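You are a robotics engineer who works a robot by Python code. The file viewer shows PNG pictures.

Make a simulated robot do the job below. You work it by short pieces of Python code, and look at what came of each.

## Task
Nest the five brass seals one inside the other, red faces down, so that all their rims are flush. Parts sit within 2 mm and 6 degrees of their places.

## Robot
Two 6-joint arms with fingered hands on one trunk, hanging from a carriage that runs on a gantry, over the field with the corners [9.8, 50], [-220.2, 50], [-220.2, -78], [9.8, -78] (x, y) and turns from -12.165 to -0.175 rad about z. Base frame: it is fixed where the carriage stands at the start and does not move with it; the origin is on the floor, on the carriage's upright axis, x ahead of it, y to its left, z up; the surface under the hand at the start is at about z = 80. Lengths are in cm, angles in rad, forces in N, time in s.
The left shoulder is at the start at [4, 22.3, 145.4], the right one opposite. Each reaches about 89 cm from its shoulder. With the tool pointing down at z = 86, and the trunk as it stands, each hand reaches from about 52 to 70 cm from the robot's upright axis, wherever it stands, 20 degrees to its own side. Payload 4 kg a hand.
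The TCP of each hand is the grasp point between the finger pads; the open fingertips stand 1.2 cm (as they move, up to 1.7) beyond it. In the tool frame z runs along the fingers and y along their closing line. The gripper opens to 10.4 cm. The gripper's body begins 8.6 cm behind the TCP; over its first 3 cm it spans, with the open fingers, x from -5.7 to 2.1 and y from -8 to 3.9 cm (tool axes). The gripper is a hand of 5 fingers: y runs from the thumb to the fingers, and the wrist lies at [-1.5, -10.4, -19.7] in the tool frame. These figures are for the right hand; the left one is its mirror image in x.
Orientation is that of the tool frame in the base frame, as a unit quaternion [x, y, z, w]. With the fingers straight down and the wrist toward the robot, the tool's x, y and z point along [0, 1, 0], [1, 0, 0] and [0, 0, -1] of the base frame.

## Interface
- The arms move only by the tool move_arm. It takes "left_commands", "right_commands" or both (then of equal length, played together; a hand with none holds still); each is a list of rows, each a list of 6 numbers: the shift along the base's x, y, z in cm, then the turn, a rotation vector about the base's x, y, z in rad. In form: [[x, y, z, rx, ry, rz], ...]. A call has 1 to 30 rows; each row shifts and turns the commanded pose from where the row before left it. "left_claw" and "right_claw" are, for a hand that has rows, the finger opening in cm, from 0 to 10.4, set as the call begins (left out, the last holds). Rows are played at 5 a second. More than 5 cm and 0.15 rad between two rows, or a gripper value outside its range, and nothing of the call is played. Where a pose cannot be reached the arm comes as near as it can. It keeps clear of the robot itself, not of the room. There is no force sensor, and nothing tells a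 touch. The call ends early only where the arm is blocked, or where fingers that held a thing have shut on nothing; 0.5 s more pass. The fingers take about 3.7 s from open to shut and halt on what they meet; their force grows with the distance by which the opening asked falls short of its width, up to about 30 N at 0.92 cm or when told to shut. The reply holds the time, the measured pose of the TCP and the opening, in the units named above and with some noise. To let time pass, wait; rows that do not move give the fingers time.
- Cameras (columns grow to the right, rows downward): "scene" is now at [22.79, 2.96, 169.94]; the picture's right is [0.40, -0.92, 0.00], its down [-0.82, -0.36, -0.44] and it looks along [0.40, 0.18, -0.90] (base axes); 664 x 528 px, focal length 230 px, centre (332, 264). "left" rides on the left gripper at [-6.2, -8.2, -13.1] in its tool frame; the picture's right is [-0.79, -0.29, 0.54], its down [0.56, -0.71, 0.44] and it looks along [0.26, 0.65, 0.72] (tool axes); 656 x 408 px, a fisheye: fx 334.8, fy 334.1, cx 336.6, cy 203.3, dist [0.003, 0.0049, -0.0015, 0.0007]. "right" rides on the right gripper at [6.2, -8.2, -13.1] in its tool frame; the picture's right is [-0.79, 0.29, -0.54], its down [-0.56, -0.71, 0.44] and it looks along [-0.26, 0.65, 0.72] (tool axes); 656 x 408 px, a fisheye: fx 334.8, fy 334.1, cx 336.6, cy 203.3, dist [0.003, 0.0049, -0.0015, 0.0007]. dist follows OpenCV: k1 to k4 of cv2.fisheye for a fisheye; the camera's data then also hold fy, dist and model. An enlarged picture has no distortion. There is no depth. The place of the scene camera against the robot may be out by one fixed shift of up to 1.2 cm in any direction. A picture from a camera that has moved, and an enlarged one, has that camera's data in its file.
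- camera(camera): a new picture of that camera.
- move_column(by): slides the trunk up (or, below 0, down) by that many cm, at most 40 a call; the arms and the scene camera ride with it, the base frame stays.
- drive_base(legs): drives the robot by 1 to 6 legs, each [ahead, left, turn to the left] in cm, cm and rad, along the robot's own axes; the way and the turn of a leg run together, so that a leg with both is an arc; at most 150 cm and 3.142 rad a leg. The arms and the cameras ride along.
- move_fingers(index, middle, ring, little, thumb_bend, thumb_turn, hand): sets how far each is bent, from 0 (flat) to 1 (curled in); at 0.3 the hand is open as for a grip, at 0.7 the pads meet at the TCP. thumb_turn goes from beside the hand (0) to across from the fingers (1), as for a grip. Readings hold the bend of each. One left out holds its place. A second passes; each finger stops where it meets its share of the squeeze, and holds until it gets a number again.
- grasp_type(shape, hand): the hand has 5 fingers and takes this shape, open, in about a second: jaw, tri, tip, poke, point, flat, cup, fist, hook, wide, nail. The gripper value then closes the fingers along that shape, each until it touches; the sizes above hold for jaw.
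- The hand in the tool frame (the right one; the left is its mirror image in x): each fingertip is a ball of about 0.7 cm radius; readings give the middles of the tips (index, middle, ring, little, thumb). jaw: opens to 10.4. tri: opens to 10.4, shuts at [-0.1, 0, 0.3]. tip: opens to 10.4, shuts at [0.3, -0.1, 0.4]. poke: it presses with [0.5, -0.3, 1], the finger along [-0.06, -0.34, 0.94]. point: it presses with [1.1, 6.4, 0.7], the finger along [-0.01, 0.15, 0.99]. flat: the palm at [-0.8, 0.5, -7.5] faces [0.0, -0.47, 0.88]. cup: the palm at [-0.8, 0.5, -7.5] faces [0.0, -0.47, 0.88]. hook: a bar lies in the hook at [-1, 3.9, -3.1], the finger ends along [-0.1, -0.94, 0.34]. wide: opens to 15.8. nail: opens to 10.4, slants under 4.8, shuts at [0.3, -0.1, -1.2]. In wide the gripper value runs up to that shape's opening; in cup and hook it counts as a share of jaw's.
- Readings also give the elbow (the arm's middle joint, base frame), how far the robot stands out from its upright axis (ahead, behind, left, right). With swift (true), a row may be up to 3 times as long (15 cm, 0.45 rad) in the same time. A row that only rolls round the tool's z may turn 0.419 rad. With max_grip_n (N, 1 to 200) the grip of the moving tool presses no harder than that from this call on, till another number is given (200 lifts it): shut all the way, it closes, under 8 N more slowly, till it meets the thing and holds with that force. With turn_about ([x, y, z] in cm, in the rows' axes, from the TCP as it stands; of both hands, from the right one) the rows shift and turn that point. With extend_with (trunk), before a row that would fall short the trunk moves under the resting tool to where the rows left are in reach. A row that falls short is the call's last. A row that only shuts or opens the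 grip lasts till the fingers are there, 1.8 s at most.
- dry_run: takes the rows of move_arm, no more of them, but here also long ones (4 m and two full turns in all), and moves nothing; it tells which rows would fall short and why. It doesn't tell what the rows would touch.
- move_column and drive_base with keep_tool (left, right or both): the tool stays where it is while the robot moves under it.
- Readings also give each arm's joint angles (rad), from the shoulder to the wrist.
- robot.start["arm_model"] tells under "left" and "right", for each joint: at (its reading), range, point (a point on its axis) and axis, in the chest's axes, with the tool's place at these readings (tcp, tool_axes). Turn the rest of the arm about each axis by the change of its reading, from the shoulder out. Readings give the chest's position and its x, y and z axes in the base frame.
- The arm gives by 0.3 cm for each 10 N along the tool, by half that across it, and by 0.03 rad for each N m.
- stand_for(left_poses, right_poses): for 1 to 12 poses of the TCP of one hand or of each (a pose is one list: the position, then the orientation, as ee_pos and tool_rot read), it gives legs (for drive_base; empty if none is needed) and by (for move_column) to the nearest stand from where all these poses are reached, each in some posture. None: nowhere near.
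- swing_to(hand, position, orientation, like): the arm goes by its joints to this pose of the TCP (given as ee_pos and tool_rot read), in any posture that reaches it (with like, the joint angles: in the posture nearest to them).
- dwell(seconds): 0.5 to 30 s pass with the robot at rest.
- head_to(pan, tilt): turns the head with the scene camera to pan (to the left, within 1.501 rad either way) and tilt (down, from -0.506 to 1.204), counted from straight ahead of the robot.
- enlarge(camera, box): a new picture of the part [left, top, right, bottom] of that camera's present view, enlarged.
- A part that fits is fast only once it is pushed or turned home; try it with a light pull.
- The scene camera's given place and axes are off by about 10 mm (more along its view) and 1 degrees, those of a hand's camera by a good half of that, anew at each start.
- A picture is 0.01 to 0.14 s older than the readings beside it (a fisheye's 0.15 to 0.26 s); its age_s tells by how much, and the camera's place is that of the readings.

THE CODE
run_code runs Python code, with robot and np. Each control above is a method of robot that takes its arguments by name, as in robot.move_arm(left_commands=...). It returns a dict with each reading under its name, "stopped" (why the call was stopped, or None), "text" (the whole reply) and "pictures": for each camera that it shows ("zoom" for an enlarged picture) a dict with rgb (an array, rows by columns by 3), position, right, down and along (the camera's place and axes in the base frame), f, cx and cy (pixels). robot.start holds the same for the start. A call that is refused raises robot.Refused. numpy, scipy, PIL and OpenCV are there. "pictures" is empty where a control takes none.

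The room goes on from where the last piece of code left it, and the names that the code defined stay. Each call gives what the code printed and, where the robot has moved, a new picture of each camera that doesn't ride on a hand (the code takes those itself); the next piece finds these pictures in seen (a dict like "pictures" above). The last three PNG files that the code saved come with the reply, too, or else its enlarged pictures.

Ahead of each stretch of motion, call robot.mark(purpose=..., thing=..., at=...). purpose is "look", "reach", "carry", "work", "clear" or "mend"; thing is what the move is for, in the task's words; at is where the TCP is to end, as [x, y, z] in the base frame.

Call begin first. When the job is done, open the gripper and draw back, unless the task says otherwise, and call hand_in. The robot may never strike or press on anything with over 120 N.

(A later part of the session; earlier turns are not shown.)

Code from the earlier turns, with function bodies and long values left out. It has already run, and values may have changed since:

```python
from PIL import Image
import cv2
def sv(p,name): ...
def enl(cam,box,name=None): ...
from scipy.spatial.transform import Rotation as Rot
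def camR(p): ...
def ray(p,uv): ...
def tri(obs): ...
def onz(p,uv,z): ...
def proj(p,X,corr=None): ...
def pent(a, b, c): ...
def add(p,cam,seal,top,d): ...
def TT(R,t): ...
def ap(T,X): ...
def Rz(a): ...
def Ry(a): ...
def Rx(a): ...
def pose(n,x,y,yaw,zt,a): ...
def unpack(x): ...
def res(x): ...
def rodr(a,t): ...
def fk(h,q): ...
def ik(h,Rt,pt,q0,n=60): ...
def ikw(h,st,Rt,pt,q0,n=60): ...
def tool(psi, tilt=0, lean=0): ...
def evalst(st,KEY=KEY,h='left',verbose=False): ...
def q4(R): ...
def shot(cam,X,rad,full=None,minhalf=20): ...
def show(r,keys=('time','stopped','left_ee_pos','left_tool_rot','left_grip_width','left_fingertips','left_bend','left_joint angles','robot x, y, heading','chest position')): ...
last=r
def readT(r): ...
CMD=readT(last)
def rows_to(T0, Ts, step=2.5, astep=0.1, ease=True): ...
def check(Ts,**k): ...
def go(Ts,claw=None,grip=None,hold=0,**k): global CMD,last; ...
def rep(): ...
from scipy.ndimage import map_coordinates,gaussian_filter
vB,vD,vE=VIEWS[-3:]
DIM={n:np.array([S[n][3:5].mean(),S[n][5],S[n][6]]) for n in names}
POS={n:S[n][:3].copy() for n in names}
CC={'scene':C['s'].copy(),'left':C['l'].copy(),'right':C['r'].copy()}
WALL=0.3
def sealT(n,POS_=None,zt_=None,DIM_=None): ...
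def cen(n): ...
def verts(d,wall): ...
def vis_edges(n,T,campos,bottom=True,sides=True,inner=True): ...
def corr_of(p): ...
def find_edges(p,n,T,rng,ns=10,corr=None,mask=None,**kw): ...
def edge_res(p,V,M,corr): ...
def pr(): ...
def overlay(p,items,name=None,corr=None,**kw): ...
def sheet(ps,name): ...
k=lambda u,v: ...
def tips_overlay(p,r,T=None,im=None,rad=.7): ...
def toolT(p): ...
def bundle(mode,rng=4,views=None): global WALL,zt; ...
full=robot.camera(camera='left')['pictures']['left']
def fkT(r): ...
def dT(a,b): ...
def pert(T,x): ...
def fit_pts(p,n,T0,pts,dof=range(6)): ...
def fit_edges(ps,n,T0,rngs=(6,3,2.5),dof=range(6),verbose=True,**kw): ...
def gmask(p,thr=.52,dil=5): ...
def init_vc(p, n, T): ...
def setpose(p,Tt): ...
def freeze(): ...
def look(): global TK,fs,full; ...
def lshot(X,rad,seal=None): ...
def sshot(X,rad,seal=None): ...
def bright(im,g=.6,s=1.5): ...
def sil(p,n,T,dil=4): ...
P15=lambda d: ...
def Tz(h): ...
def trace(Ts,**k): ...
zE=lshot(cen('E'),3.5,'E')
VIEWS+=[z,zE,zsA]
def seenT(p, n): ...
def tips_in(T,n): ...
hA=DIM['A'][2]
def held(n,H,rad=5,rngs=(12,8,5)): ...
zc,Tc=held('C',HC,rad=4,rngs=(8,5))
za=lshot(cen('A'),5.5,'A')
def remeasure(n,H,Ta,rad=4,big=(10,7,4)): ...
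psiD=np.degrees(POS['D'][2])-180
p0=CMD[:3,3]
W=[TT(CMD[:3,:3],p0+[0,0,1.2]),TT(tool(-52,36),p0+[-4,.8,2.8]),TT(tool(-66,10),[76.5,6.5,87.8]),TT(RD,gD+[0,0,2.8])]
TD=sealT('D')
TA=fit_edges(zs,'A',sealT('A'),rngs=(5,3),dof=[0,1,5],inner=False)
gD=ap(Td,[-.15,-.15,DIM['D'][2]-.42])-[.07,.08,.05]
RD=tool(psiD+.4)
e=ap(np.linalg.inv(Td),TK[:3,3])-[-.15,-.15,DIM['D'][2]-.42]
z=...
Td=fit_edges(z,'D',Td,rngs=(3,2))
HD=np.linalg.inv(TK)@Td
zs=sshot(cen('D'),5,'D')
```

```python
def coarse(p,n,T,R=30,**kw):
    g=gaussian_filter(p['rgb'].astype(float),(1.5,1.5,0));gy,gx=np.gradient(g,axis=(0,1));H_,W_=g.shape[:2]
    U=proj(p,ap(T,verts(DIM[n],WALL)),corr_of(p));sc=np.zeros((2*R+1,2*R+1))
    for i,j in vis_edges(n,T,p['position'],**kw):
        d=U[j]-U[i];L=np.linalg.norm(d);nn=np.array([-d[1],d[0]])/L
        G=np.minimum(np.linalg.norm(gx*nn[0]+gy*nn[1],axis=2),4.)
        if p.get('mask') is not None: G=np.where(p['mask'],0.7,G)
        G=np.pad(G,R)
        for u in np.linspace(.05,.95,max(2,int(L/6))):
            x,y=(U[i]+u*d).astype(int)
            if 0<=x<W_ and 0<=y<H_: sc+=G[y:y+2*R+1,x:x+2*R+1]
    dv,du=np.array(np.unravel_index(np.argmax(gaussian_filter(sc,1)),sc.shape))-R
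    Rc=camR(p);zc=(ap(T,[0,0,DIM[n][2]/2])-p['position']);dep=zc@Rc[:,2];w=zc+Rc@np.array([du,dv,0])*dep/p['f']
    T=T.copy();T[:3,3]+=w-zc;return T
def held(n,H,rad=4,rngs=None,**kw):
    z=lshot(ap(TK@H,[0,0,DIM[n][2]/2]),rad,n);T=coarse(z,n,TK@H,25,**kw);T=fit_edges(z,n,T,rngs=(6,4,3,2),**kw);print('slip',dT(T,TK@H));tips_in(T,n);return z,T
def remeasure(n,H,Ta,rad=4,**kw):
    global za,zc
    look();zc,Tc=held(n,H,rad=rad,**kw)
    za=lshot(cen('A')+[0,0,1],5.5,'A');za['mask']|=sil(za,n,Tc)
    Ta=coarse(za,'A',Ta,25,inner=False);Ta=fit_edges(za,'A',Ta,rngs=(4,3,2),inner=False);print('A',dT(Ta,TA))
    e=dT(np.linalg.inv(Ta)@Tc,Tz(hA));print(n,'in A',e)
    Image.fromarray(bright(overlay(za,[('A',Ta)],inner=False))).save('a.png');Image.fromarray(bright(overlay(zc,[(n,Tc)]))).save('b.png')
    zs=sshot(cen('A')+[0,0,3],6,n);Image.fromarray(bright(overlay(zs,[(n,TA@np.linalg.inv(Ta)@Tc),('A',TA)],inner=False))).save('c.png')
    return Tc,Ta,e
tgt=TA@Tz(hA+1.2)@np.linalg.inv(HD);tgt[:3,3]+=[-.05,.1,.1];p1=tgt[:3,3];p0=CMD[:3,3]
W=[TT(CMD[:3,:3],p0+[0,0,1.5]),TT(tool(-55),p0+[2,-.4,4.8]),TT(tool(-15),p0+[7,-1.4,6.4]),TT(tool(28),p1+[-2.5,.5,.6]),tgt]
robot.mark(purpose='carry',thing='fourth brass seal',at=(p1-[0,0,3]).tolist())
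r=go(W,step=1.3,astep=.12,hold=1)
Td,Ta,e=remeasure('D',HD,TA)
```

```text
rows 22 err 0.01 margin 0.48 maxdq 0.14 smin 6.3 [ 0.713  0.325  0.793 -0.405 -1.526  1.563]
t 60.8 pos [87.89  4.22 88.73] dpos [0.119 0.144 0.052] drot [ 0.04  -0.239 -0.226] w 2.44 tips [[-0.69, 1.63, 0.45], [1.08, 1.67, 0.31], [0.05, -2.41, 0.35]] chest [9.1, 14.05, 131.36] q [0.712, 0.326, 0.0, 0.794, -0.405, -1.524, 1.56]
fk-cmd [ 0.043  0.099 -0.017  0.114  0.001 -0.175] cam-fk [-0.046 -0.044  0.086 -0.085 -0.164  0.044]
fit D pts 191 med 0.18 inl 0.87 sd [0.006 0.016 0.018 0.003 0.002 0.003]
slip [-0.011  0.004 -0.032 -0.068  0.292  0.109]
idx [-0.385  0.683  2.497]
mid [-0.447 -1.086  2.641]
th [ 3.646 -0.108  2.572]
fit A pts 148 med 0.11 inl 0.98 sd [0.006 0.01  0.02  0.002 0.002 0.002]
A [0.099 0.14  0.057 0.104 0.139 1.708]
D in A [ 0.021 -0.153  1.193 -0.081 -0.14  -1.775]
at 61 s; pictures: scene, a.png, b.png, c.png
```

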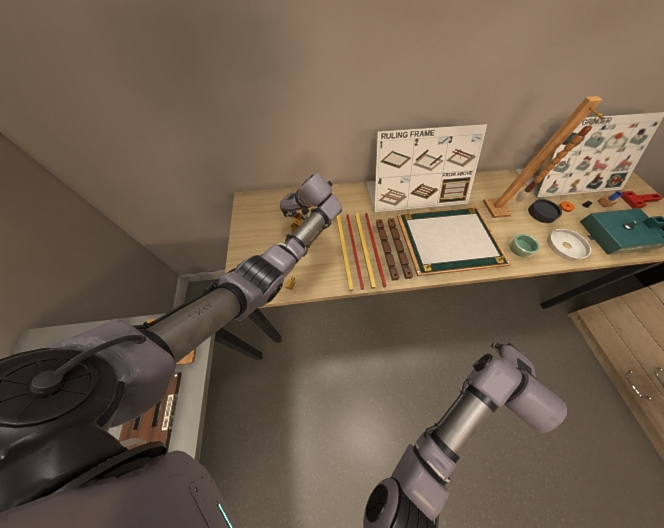

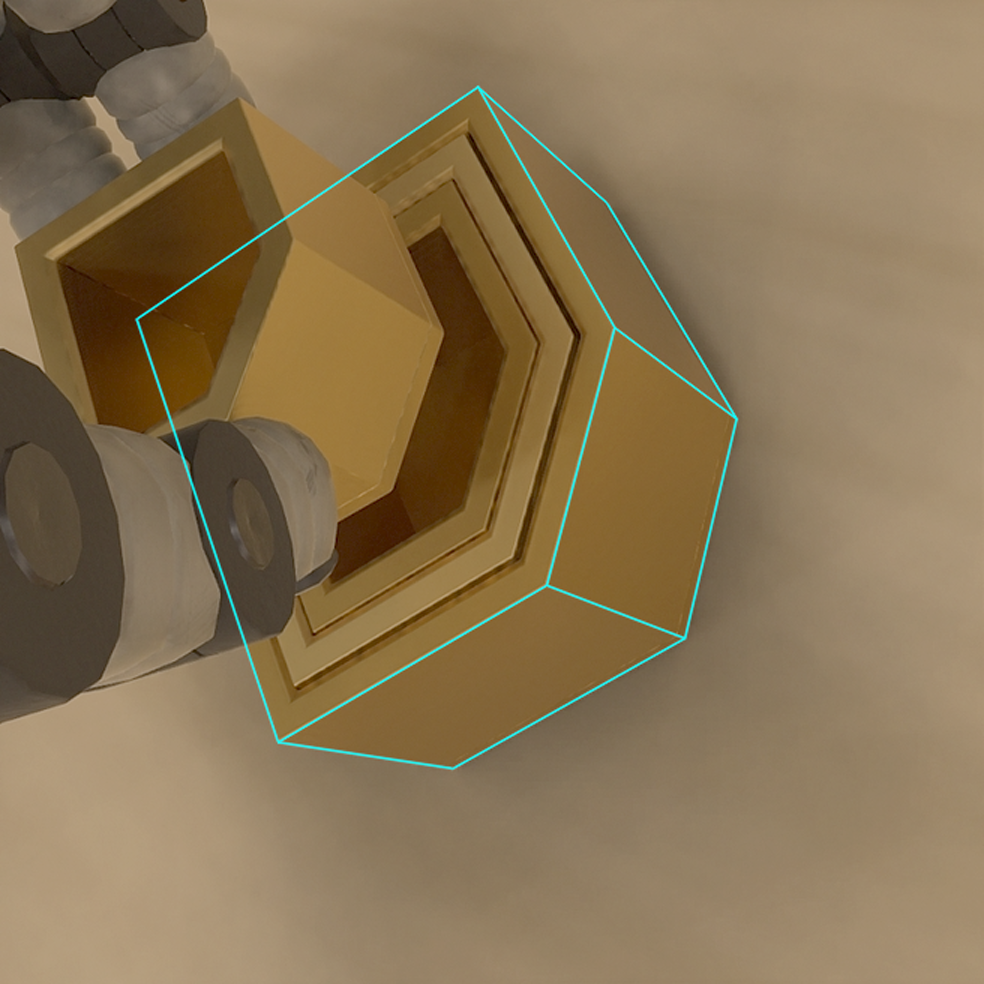

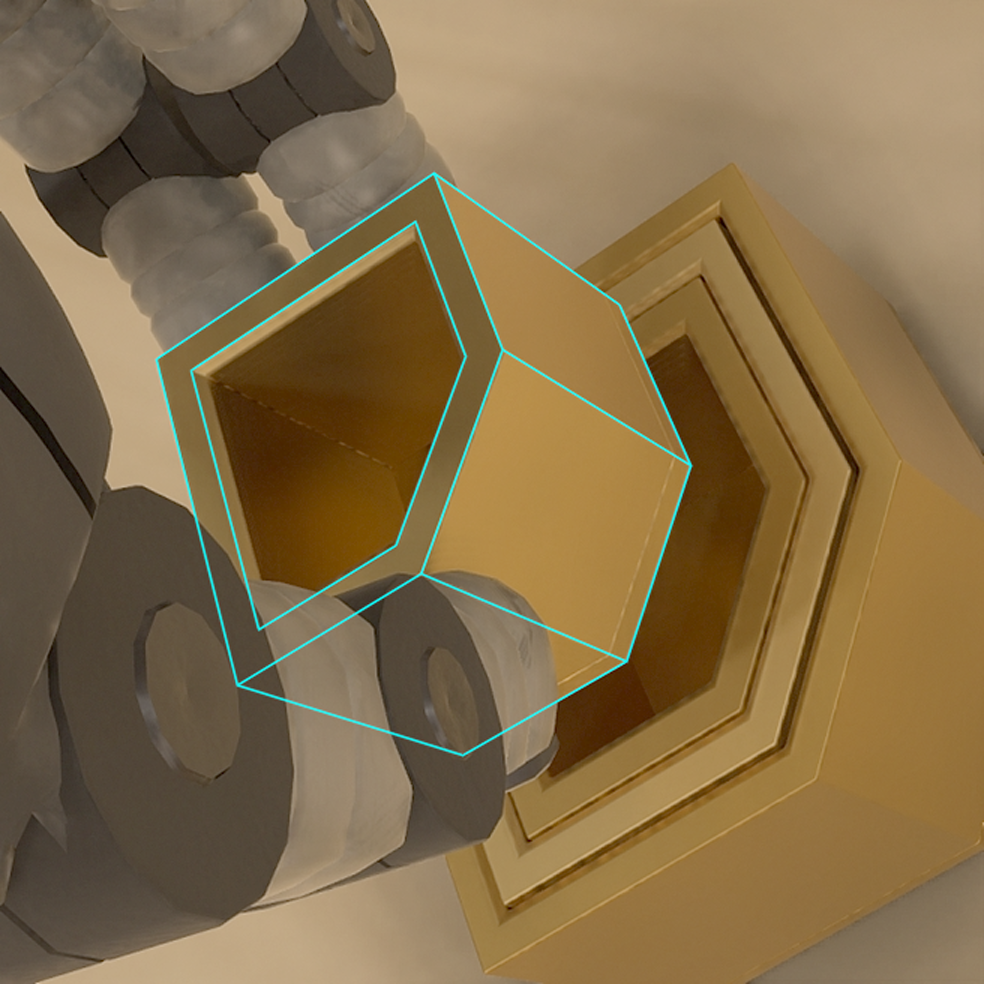

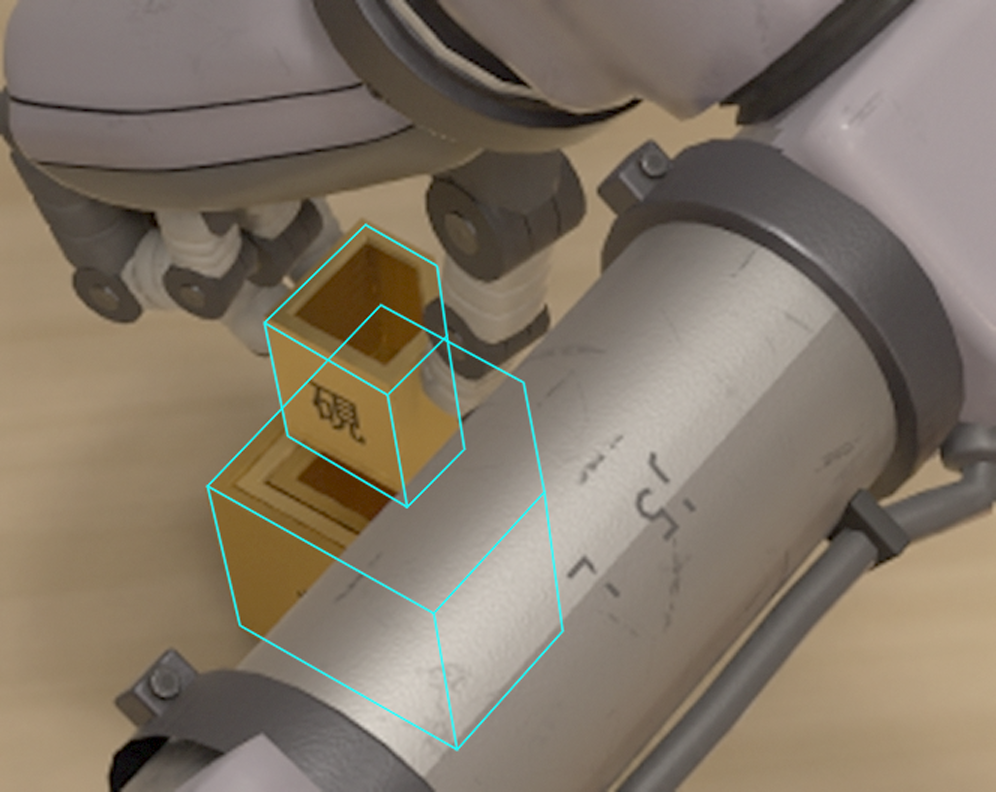

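```python
def rim_in_A(p,n,Ta,rngs=(4,2.5,2)):
    T=fit_edges(p,n,Ta@Tz(hA-DIM[n][2]),rngs=rngs,dof=[0,1,5],bottom=False,sides=False);D_=np.linalg.inv(Ta)@T@Tz(DIM[n][2]-hA);print(n,'rim in A',dT(D_,np.eye(4)));return D_
DB=rim_in_A(za,'B',Ta);DC=rim_in_A(za,'C',Ta)
assert np.abs(DC[:2,3]).max()<.15
HD=np.linalg.inv(TK)@Td;K=np.linalg.inv(Td)@CMD
r=go([Ta@DC@Tz(hA+.3)@K],step=.35,hold=1)
Td,Ta,e=remeasure('D',HD,Ta);e=e-dT(DC,np.eye(4))
if np.abs(e[:2]).max()<.16 and np.abs(e[3:]).max()<1.5 and abs(e[2]-.3)<.2:
    HD=np.linalg.inv(TK)@Td;K=np.linalg.inv(Td)@CMD
    r=go([Ta@DC@Tz(hA+.1)@K,Ta@DC@Tz(hA-.7)@K],step=.3)
    Td,Ta,e=remeasure('D',HD,Ta,bottom=False)
```

```text
fit B pts 105 med 0.19 inl 0.99 sd [0.004 0.003 0.003]
B rim in A [ 0.009 -0.021 -0.    -0.     0.    -0.048]
fit C pts 94 med 0.14 inl 0.96 sd [0.005 0.003 0.004]
C rim in A [ 0.035 -0.005 -0.     0.    -0.001  0.186]
rows 3 err 0.01 margin 0.49 maxdq 0.03 smin 5.7 [ 0.74   0.316  0.719 -0.42  -1.5    1.612]
t 61.7 pos [87.9   4.12 87.91] dpos [0.037 0.145 0.125] drot [ 0.058  0.126 -0.228] w 2.44 tips [[-0.69, 1.63, 0.45], [1.08, 1.67, 0.31], [0.05, -2.41, 0.35]] chest [9.07, 14.05, 131.36] q [0.738, 0.319, 0.0, 0.721, -0.417, -1.499, 1.606]
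fk-cmd [ 0.061  0.153  0.003  0.039  0.1   -0.219] cam-fk [-0.045 -0.016  0.028 -0.066  0.022 -0.101]
fit D pts 193 med 0.21 inl 0.92 sd [0.006 0.016 0.017 0.002 0.002 0.003]
slip [-0.005 -0.015  0.017 -0.071  0.054 -0.085]
idx [-0.398  0.676  2.483]
mid [-0.456 -1.094  2.627]
th [ 3.635 -0.109  2.552]
fit A pts 148 med 0.11 inl 0.99 sd [0.006 0.01  0.019 0.002 0.002 0.002]
A [ 0.013  0.166 -0.052  0.171  0.105  0.567]
D in A [-0.041  0.063  0.447 -0.005 -0.283  1.198]
rows 5 err 0.00 margin 0.51 maxdq 0.01 smin 5.5 [ 0.732  0.31   0.695 -0.429 -1.463  1.617]
t 62.8 pos [87.92  4.18 86.74] dpos [0.167 0.228 0.101] drot [ 0.093 -0.021  0.06 ] w 2.44 tips [[-0.69, 1.63, 0.45], [1.08, 1.67, 0.31], [0.05, -2.41, 0.35]] chest [9.07, 14.05, 131.36] q [0.733, 0.312, 0.0, 0.693, -0.429, -1.461, 1.616]
fk-cmd [ 0.119  0.08   0.058  0.009 -0.07  -0.041] cam-fk [ 0.053  0.265  0.052  0.074 -0.061 -0.018]
fit D pts 148 med 0.32 inl 0.93 sd [0.01  0.039 0.037 0.004 0.003 0.004]
slip [-0.021 -0.082  0.061 -0.562  0.2   -0.002]
idx [-0.45   0.648  2.438]
mid [-0.507 -1.121  2.589]
th [ 3.582 -0.136  2.47 ]
fit A pts 140 med 0.11 inl 0.9 sd [0.006 0.01  0.021 0.002 0.002 0.002]
A [-0.031  0.054 -0.116 -0.038  0.016  0.296]
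D in A [ 0.019  0.103 -0.521  0.157 -0.374  0.632]
at 63 s; pictures: scene, a.png, b.png, c.png
```

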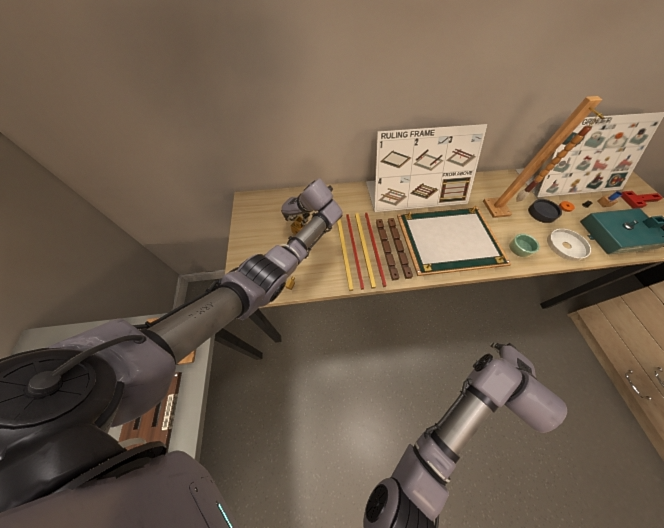

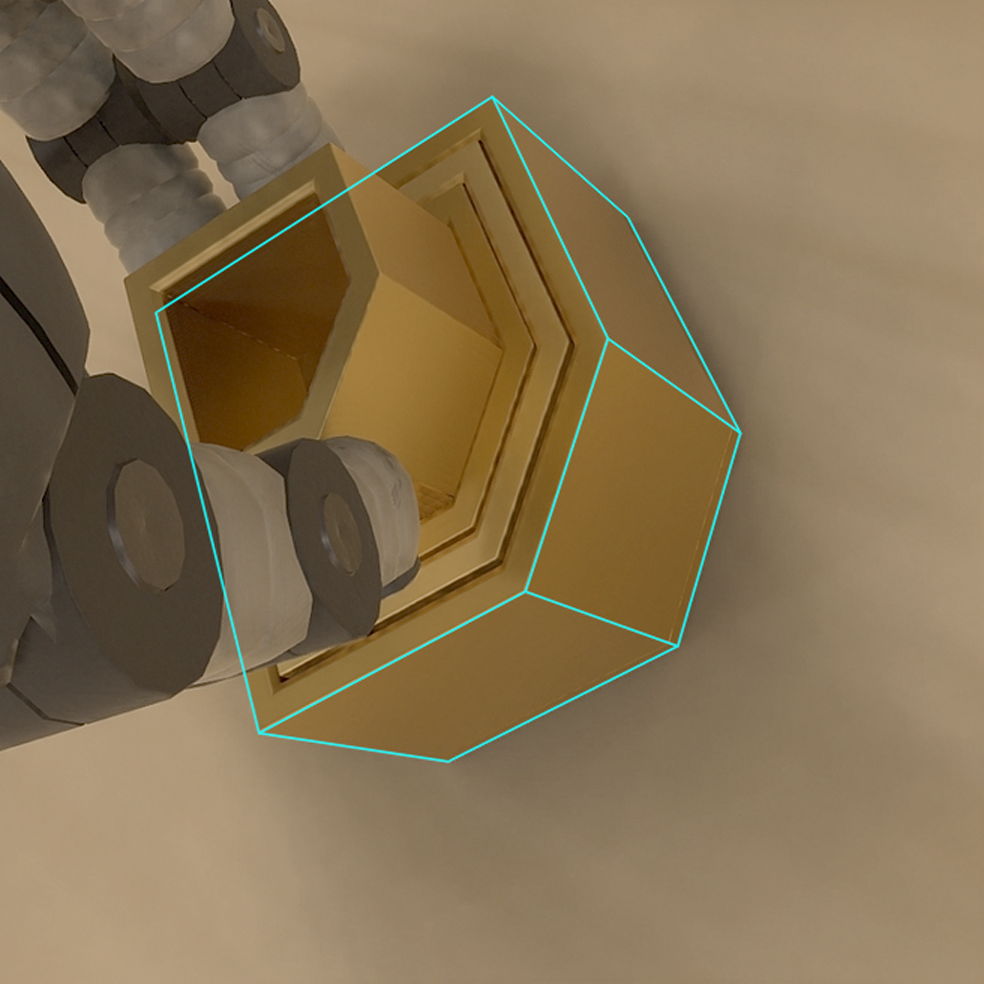

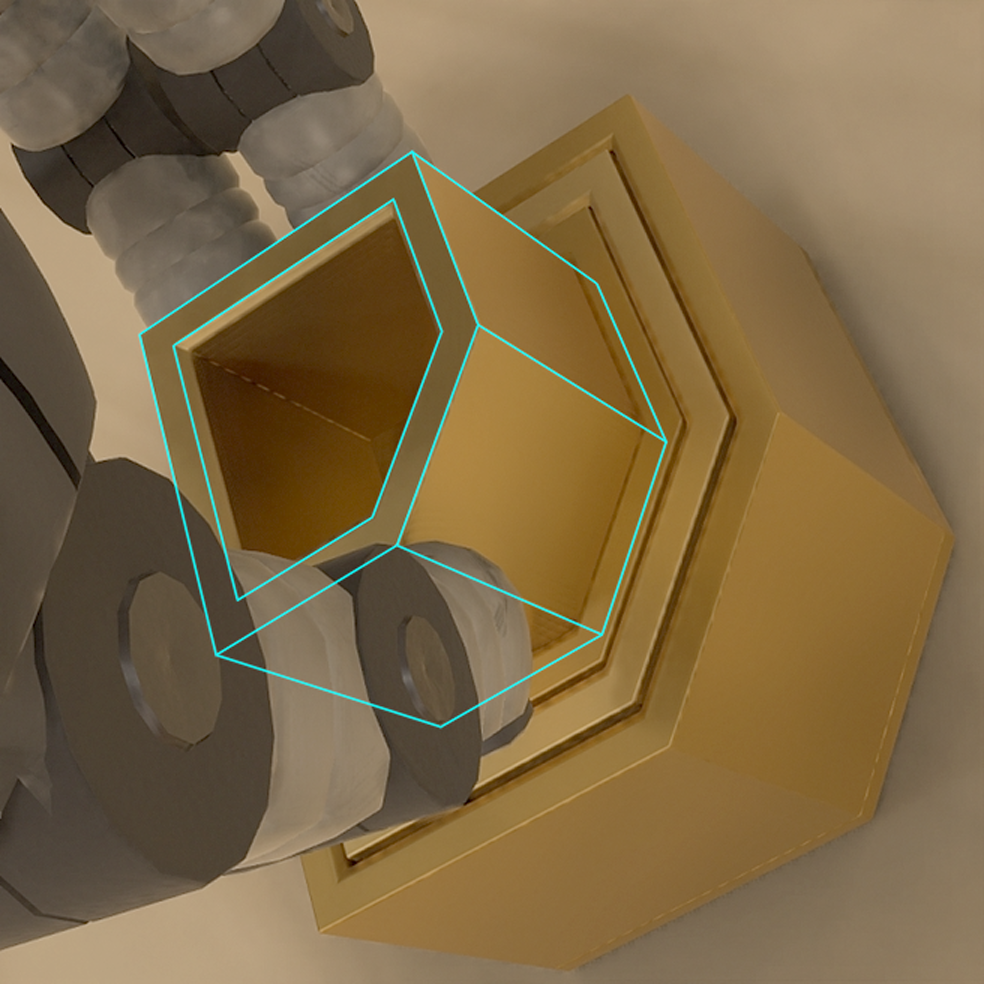

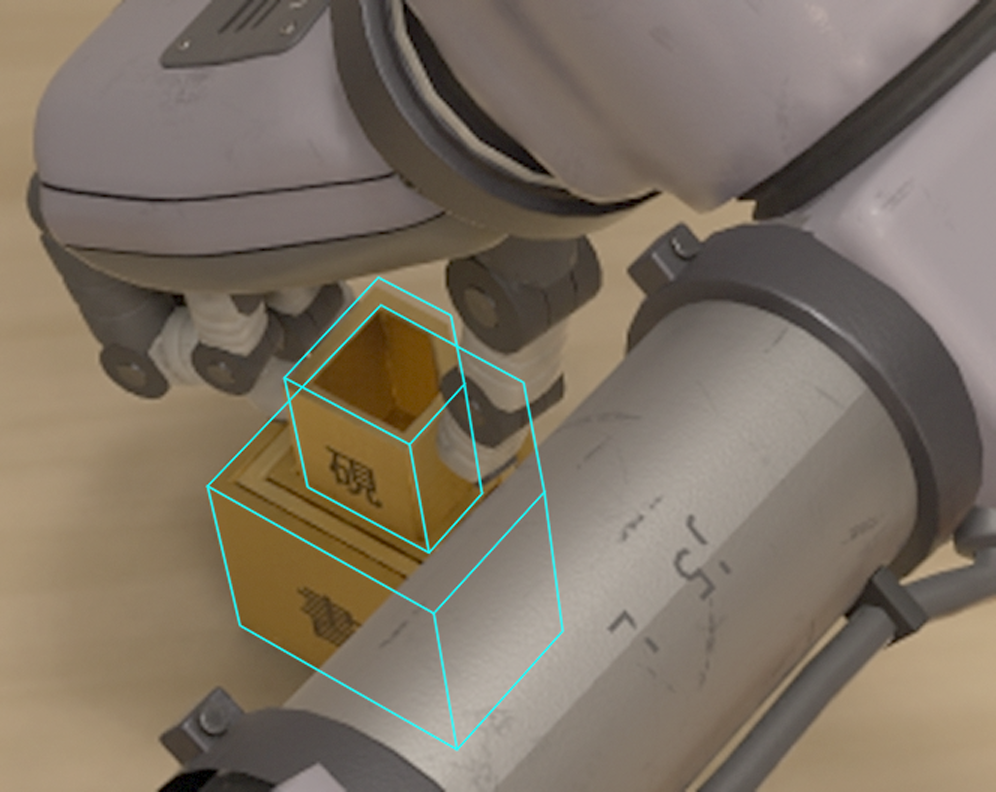

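```python
Tg=CMD.copy();Tg[2,3]-=.98
r=go([Tg],step=.4)
robot.mark(purpose='clear',thing='fourth brass seal',at=(CMD[:3,3]+[0,0,3]).tolist())
r=go([CMD],claw=4.2,hold=1)
look();z=lshot(cen('A')+[0,0,1.5],5.5,'A')
Ta=coarse(z,'A',Ta,25,inner=False);Ta=fit_edges(z,'A',Ta,rngs=(4,3,2),inner=False);print('A',dT(Ta,TA))
DB=rim_in_A(z,'B',Ta);DC=rim_in_A(z,'C',Ta);DD=rim_in_A(z,'D',Ta)
Image.fromarray(bright(z['rgb'])).save('a.png')
# knob measures from the earlier close-up
TE=sealT('E')
def knob_overlay(p,T,k,im=None):
    im=overlay(p,[('E',T)]) if im is None else im;t=np.linspace(0,6.283,50)
    for zz in (k[3],k[4]):
        U=proj(p,ap(T,np.c_[k[0]+k[2]*np.cos(t),k[1]+k[2]*np.sin(t),np.full(50,zz)]),corr_of(p));cv2.polylines(im,[((U-.5)*16).astype(np.int32)],True,(0,255,0),1,cv2.LINE_AA,4)
    return im
KN=[0,0,.65,3.4,4.35]
Image.fromarray(np.hstack([knob_overlay(zE,TE,KN),knob_overlay(vE,TE,KN)])).save('b.png')
```

```text
rows 3 err 0.00 margin 0.55 maxdq 0.02 smin 5.1 [ 0.739  0.306  0.651 -0.436 -1.43   1.635]
t 63.7 pos [87.81  4.06 85.79] dpos [0.057 0.108 0.131] drot [ 0.054 -0.129  0.059] w 2.44 tips [[-0.69, 1.63, 0.45], [1.08, 1.67, 0.31], [0.05, -2.41, 0.35]] chest [9.08, 14.05, 131.36] q [0.735, 0.307, 0.0, 0.658, -0.436, -1.433, 1.634]
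rows 1 err 0.00 margin 0.58 maxdq 0.01 smin 5.1 [ 0.739  0.306  0.65  -0.436 -1.43   1.635]
t 65.2 pos [87.8   4.05 85.79] dpos [0.047 0.098 0.131] drot [ 0.054 -0.129  0.059] w 4.24 tips [[-0.82, 2.76, 0.39], [0.95, 2.83, 0.28], [0.01, -2.94, 0.24]] chest [9.08, 14.05, 131.36] q [0.735, 0.307, 0.0, 0.658, -0.436, -1.433, 1.634]
fk-cmd [ 0.013  0.103  0.063  0.066 -0.117  0.005] cam-fk [-0.157  0.124  0.076  0.068 -0.02   0.029]
fit A pts 129 med 0.1 inl 0.98 sd [0.008 0.012 0.018 0.002 0.003 0.002]
A [-0.076  0.101  0.025 -0.388  0.317  0.286]
fit B pts 114 med 0.32 inl 0.85 sd [0.005 0.004 0.004]
B rim in A [-0.013 -0.003  0.     0.     0.     0.028]
fit C pts 112 med 0.19 inl 0.8 sd [0.004 0.004 0.004]
C rim in A [-0.009  0.029  0.     0.004  0.     0.433]
fit D pts 114 med 0.42 inl 0.82 sd [0.005 0.005 0.005]
D rim in A [-0.002  0.016  0.     0.006  0.     0.727]
at 65 s; pictures: scene, a.png, b.png
```

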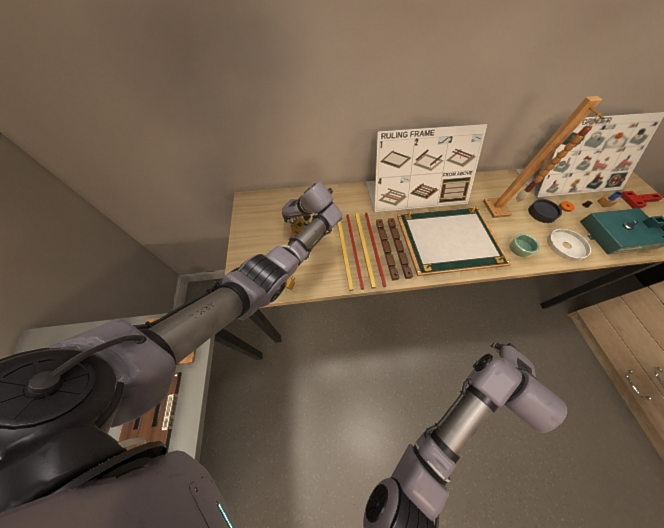

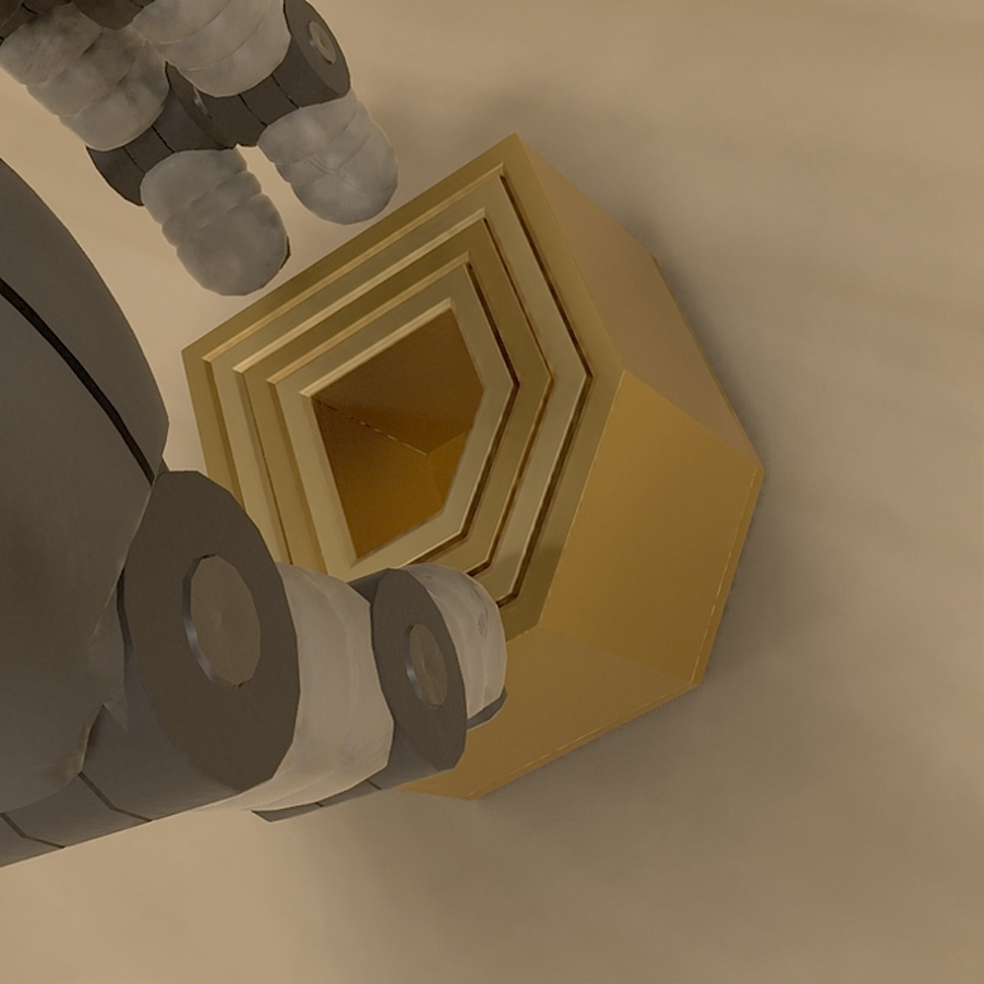

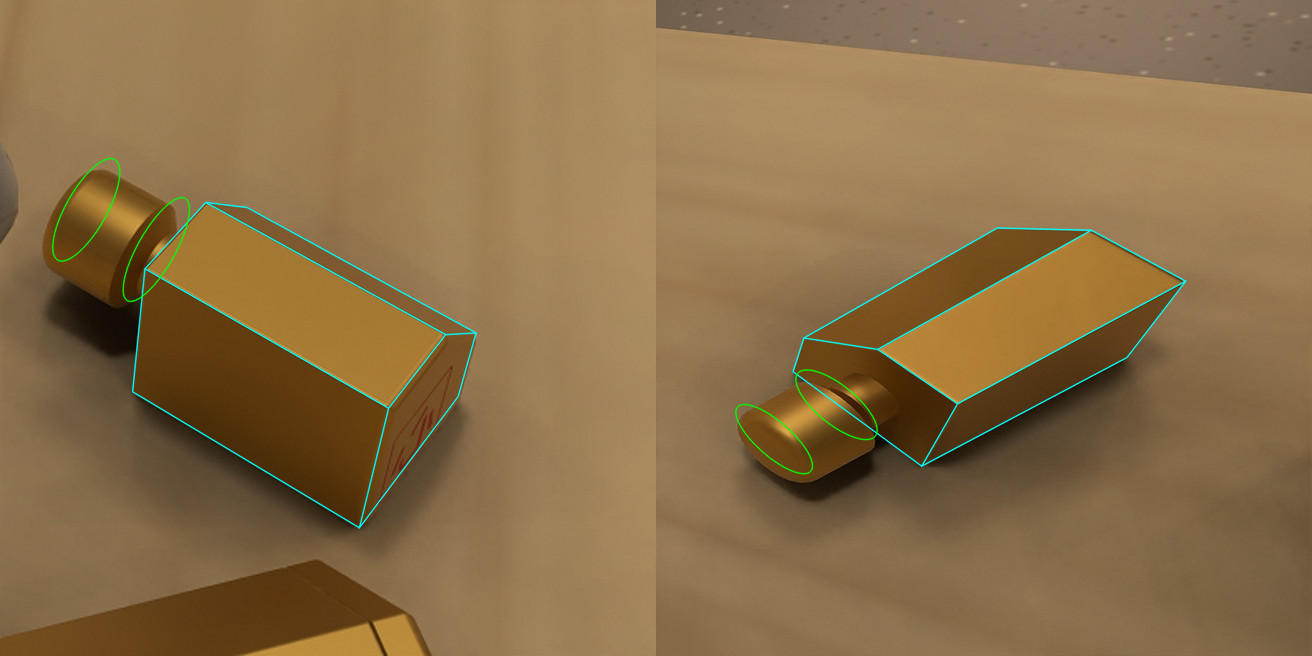

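```python
TE=sealT('E');psiE=np.degrees(POS['E'][2])-90;RE=tool(psiE,-32)
gE=ap(TE,[-DIM['E'][0]/2+0.95,0,2.1])-RE@[-.3,-.2,.4];print(gE)
p0=CMD[:3,3]
W1=[TT(CMD[:3,:3],p0+[0,0,1.5]),TT(tool(20,0),p0+[-1.5,.4,3.8]),TT(tool(-62,-10),[79,6.5,89.5])]
W2=[TT(tool(-95,-22),[71,7.8,87]),TT(RE,gE+[.5,-.26,3.2])]
if check(W1+W2,step=2.,astep=.125):
    robot.mark(purpose='reach',thing='smallest brass seal, lying on its side',at=gE.tolist())
    r=go(W1,step=2.,astep=.125)
    last=robot.grasp_type(shape='tip',hand='left');print(last['left_fingertips'])
    r=go(W2,claw=3.8,step=1.6,astep=.11,hold=2);print(last['left_fingertips'])
    look();z=lshot(cen('E')+[1,0,1],4.5,'E');zs=sshot(cen('E')+[2,0,2],7,'E')
    Te=coarse(z,'E',TE,35);Te=fit_edges(z,'E',Te,rngs=(5,3,2),dof=[0,1,2,5]);print(dT(Te,TE));tips_in(Te,'E')
    Image.fromarray(bright(tips_overlay(z,last,im=overlay(z,[('E',Te)])))).save('a.png');Image.fromarray(tips_overlay(zs,last,T=TE@np.linalg.inv(Te)@TK,im=overlay(zs,[('E',TE)]))).save('b.png');sv(full,'c.png')
```

```text
[64.637  8.41  81.08 ]
rows 28 err 0.02 margin 0.12 maxdq 0.16 smin 5.5 [ 0.337  0.633  1.201  1.386 -1.883 -1.02 ]
rows 19 err 0.02 margin 0.52 maxdq 0.14 smin 5.5 [ 0.042  0.914  1.593  1.186 -1.012 -0.163]
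t 69.5 pos [78.93  6.72 89.56] dpos [-0.07  0.22  0.06] drot [-0.233 -0.011 -0.104] w 4.24 tips [[-0.82, 2.76, 0.39], [0.95, 2.83, 0.28], [0.01, -2.94, 0.24]] chest [9.07, 14.06, 131.36] q [0.035, 0.922, 0.0, 1.593, 1.197, -1.002, -0.166]
[[-1.04, 5.5, 0.37], [0.99, -0.27, -4.34], [2.55, -0.73, -5.63], [4.18, -0.87, -6.17], [-0.01, -5.96, 0.21]]
rows 11 err 0.00 margin 0.12 maxdq 0.12 smin 6.2 [ 0.337  0.633  1.201  1.386 -1.883 -1.02 ]
t 73.1 pos [65.2   8.29 84.48] dpos [0.063 0.14  0.2  ] drot [-0.174  0.323  0.029] w 3.83 tips [[-0.81, 2.5, 0.39], [1.06, -0.4, -4.76], [-0.01, -2.72, 0.3]] chest [9.09, 14.07, 131.36] q [0.337, 0.637, 0.0, 1.194, 1.393, -1.885, -1.025]
[[-0.81, 2.5, 0.39], [1.06, -0.4, -4.76], [2.59, -0.72, -5.45], [4.18, -0.87, -6.17], [-0.01, -2.72, 0.3]]
fk-cmd [ 0.047  0.193  0.009 -0.129  0.278  0.013] cam-fk [-0.04   0.029  0.005 -0.059 -0.09   0.072]
fit E pts 97 med 0.3 inl 0.9 sd [0.018 0.019 0.051 0.004]
[-0.086 -0.028 -0.056  0.     0.     0.144]
idx [4.507 2.446 2.246]
mid [ 7.857 -0.459  6.578]
th [ 4.135 -2.771  2.982]
at 73 s; pictures: scene, a.png, b.png, c.png
```

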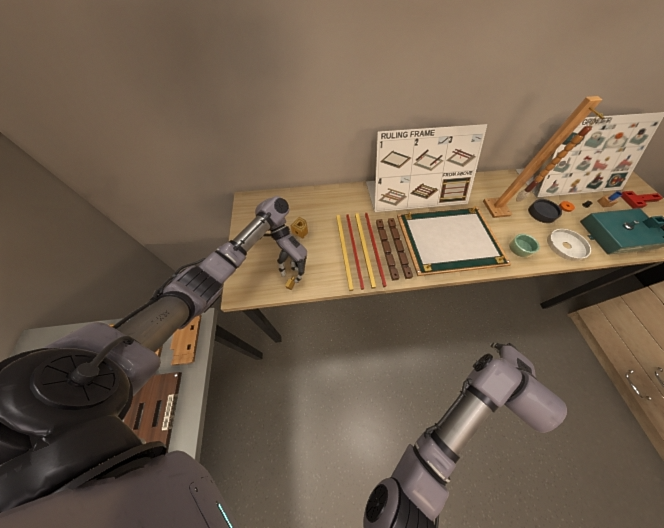

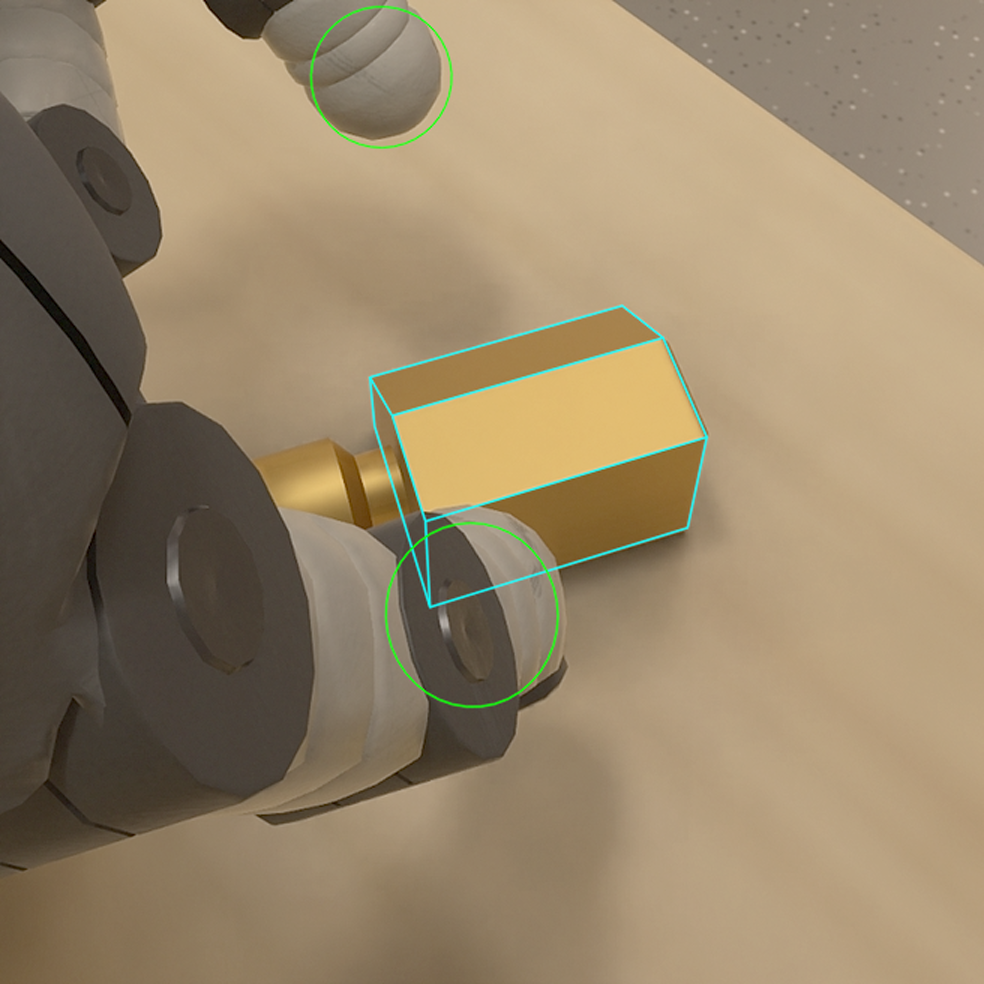

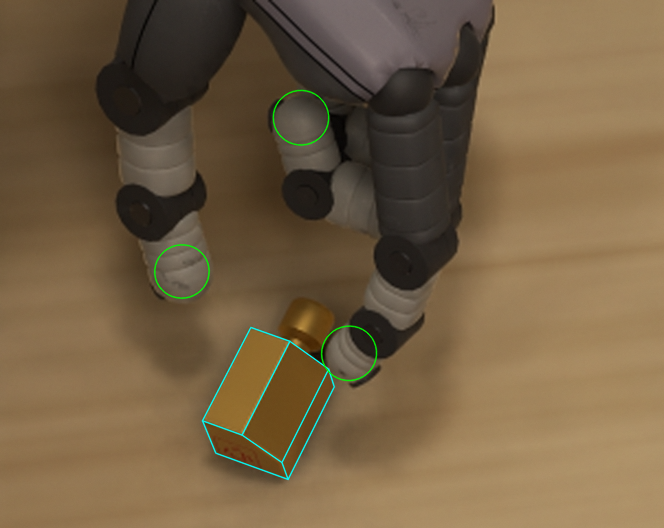

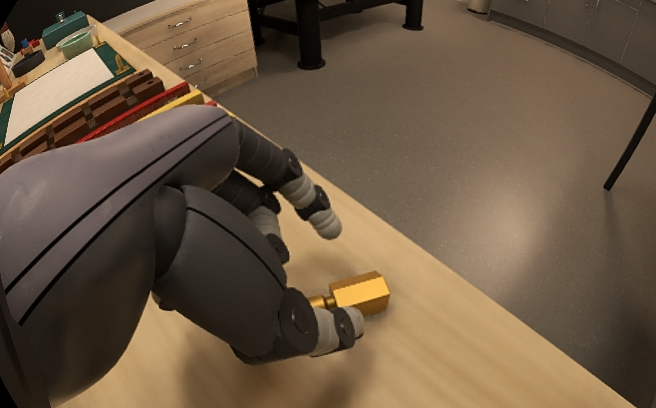

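```python
z['M']=find_edges(z,'E',Te,2,mask=z['mask']);init_vc(z,'E',Te);VIEWS.append(z);POSA=POS['A'].copy();o=bundle('e',2.5);Te=seenT(z,'E');TE=sealT('E');print(DIM['E'],dT(Te,TE))
ti=np.array([-.72,1.3,.42]);th_=np.array([0,-1.95,.34]);d=(ti-th_)/np.linalg.norm(ti-th_)
Q=Rot.align_vectors([[0,1,0]],[d])[0].as_matrix();RE2=RE@Q;pm=(ti+th_)/2+.05*d
gE=ap(Te,[-DIM['E'][0]/2+0.97,0,2.15])-RE2@pm-[.07,.13,.04];print(gE)
r=go([TT(RE2,gE+[.1,0,1.2]),TT(RE2,gE)],step=.6,astep=.07,hold=2)
look();z=lshot(cen('E')+[.5,0,.5],4,'E');zs=sshot(cen('E')+[1,0,1],5,'E')
Te=coarse(z,'E',Te,35);Te=fit_edges(z,'E',Te,rngs=(5,3,2),dof=[0,1,2,5]);print(dT(Te,TE));tips_in(Te,'E')
print('at contact',ap(np.linalg.inv(Te)@TK,[ti,th_])+[DIM['E'][0]/2,0,0])
Image.fromarray(bright(tips_overlay(z,last,im=overlay(z,[('E',Te)])))).save('a.png');Image.fromarray(tips_overlay(zs,last,T=TE@np.linalg.inv(Te)@TK,im=overlay(zs,[('E',TE)]))).save('b.png')
```

```text
e n 3283 rms 0.3118975339292246
[2.148 0.998 2.906] [-0.046 -0.008 -0.021  0.013 -0.05   0.03 ]
[64.644  8.228 80.976]
rows 7 err 0.01 margin 0.15 maxdq 0.05 smin 6.3 [ 0.238  0.633  1.259  1.345 -1.704 -0.869]
t 75.0 pos [64.8   8.39 81.03] dpos [0.156 0.162 0.054] drot [-0.161  0.197 -0.01 ] w 3.86 tips [[-0.81, 2.5, 0.39], [1.06, -0.4, -4.76], [-0.01, -2.72, 0.3]] chest [9.08, 14.05, 131.36] q [0.241, 0.635, 0.0, 1.251, 1.351, -1.705, -0.874]
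fk-cmd [ 0.09   0.03   0.037 -0.245  0.211  0.056] cam-fk [ 0.013  0.251  0.079  0.025 -0.109 -0.045]
fit E pts 90 med 0.41 inl 1.0 sd [0.016 0.012 0.032 0.004]
[-0.037 -0.146  0.018  0.013 -0.05   0.179]
idx [0.903 2.773 2.312]
mid [ 4.55  -0.599  6.021]
th [ 1.024 -2.499  2.01 ]
at contact [[ 0.937  1.582  2.138]
 [ 0.917 -1.747  2.146]]
at 75 s; pictures: scene, a.png, b.png
```

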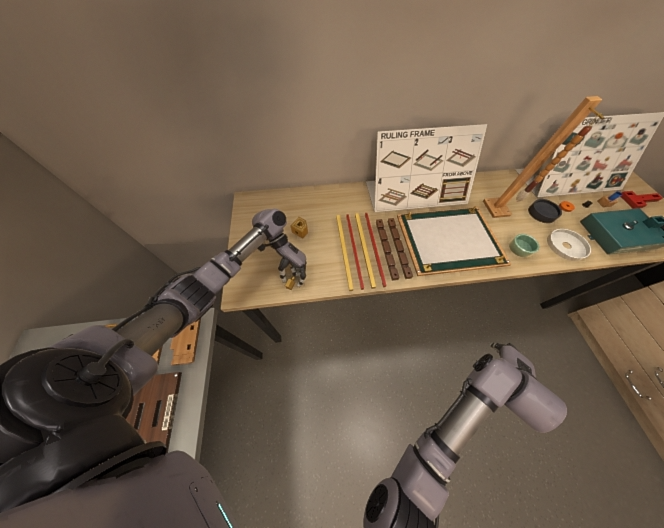

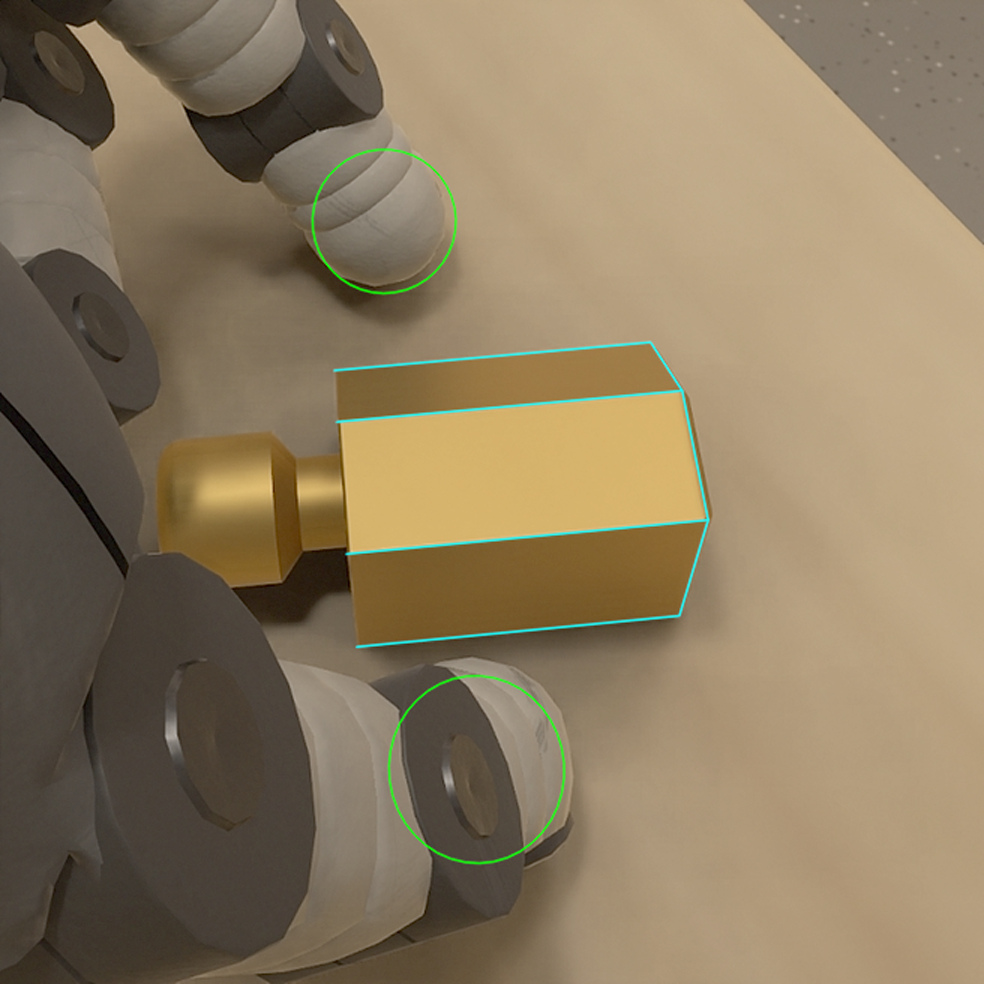

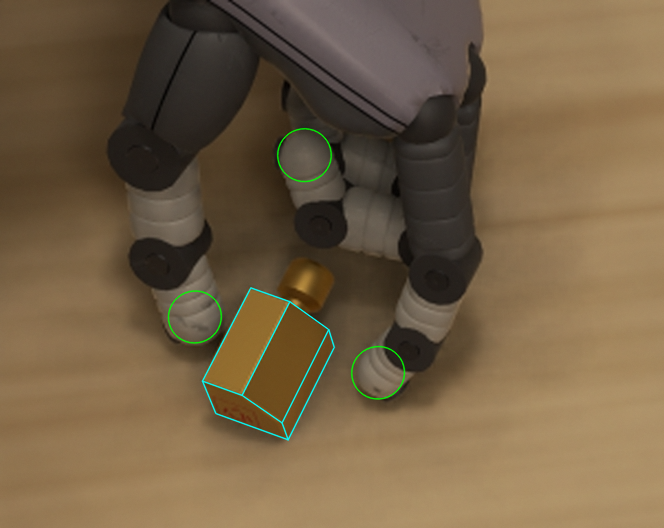

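```python
H=np.linalg.inv(TK)@Te
r=go([CMD],claw=0,grip=14,hold=8)
look();z,Te=held('E',H,rad=4);HE=np.linalg.inv(TK)@Te;zs=sshot(cen('E')+[1,0,1],5,'E')
Image.fromarray(bright(tips_overlay(z,last,im=overlay(z,[('E',Te)])))).save('a.png');Image.fromarray(overlay(zs,[('E',TE)])).save('b.png')
```

```text
rows 1 err 0.00 margin 0.30 maxdq 0.01 smin 6.6 [ 0.238  0.633  1.259  1.345 -1.704 -0.869]
t 78.2 pos [64.73  8.41 81.12] dpos [0.086 0.182 0.144] drot [ 0.05  -0.09   0.034] w 1.61 tips [[-0.63, 1.28, 0.36], [0.92, -0.37, -5.75], [0.01, -1.73, 0.28]] chest [9.1, 14.08, 131.36] q [0.239, 0.635, 0.0, 1.257, 1.346, -1.707, -0.867]
fk-cmd [0.067 0.093 0.072 0.146 0.106 0.07 ] cam-fk [ 0.106  0.154 -0.018 -0.012 -0.062  0.082]
fit E pts 98 med 0.43 inl 0.94 sd [0.017 0.018 0.048 0.007 0.011 0.007]
slip [-0.063 -0.13  -0.078 -1.464  0.053 -0.779]
idx [0.962 1.364 2.254]
mid [ 5.482 -0.698  6.47 ]
th [ 1.034 -1.713  2.201]
at 78 s; pictures: scene, a.png, b.png
```

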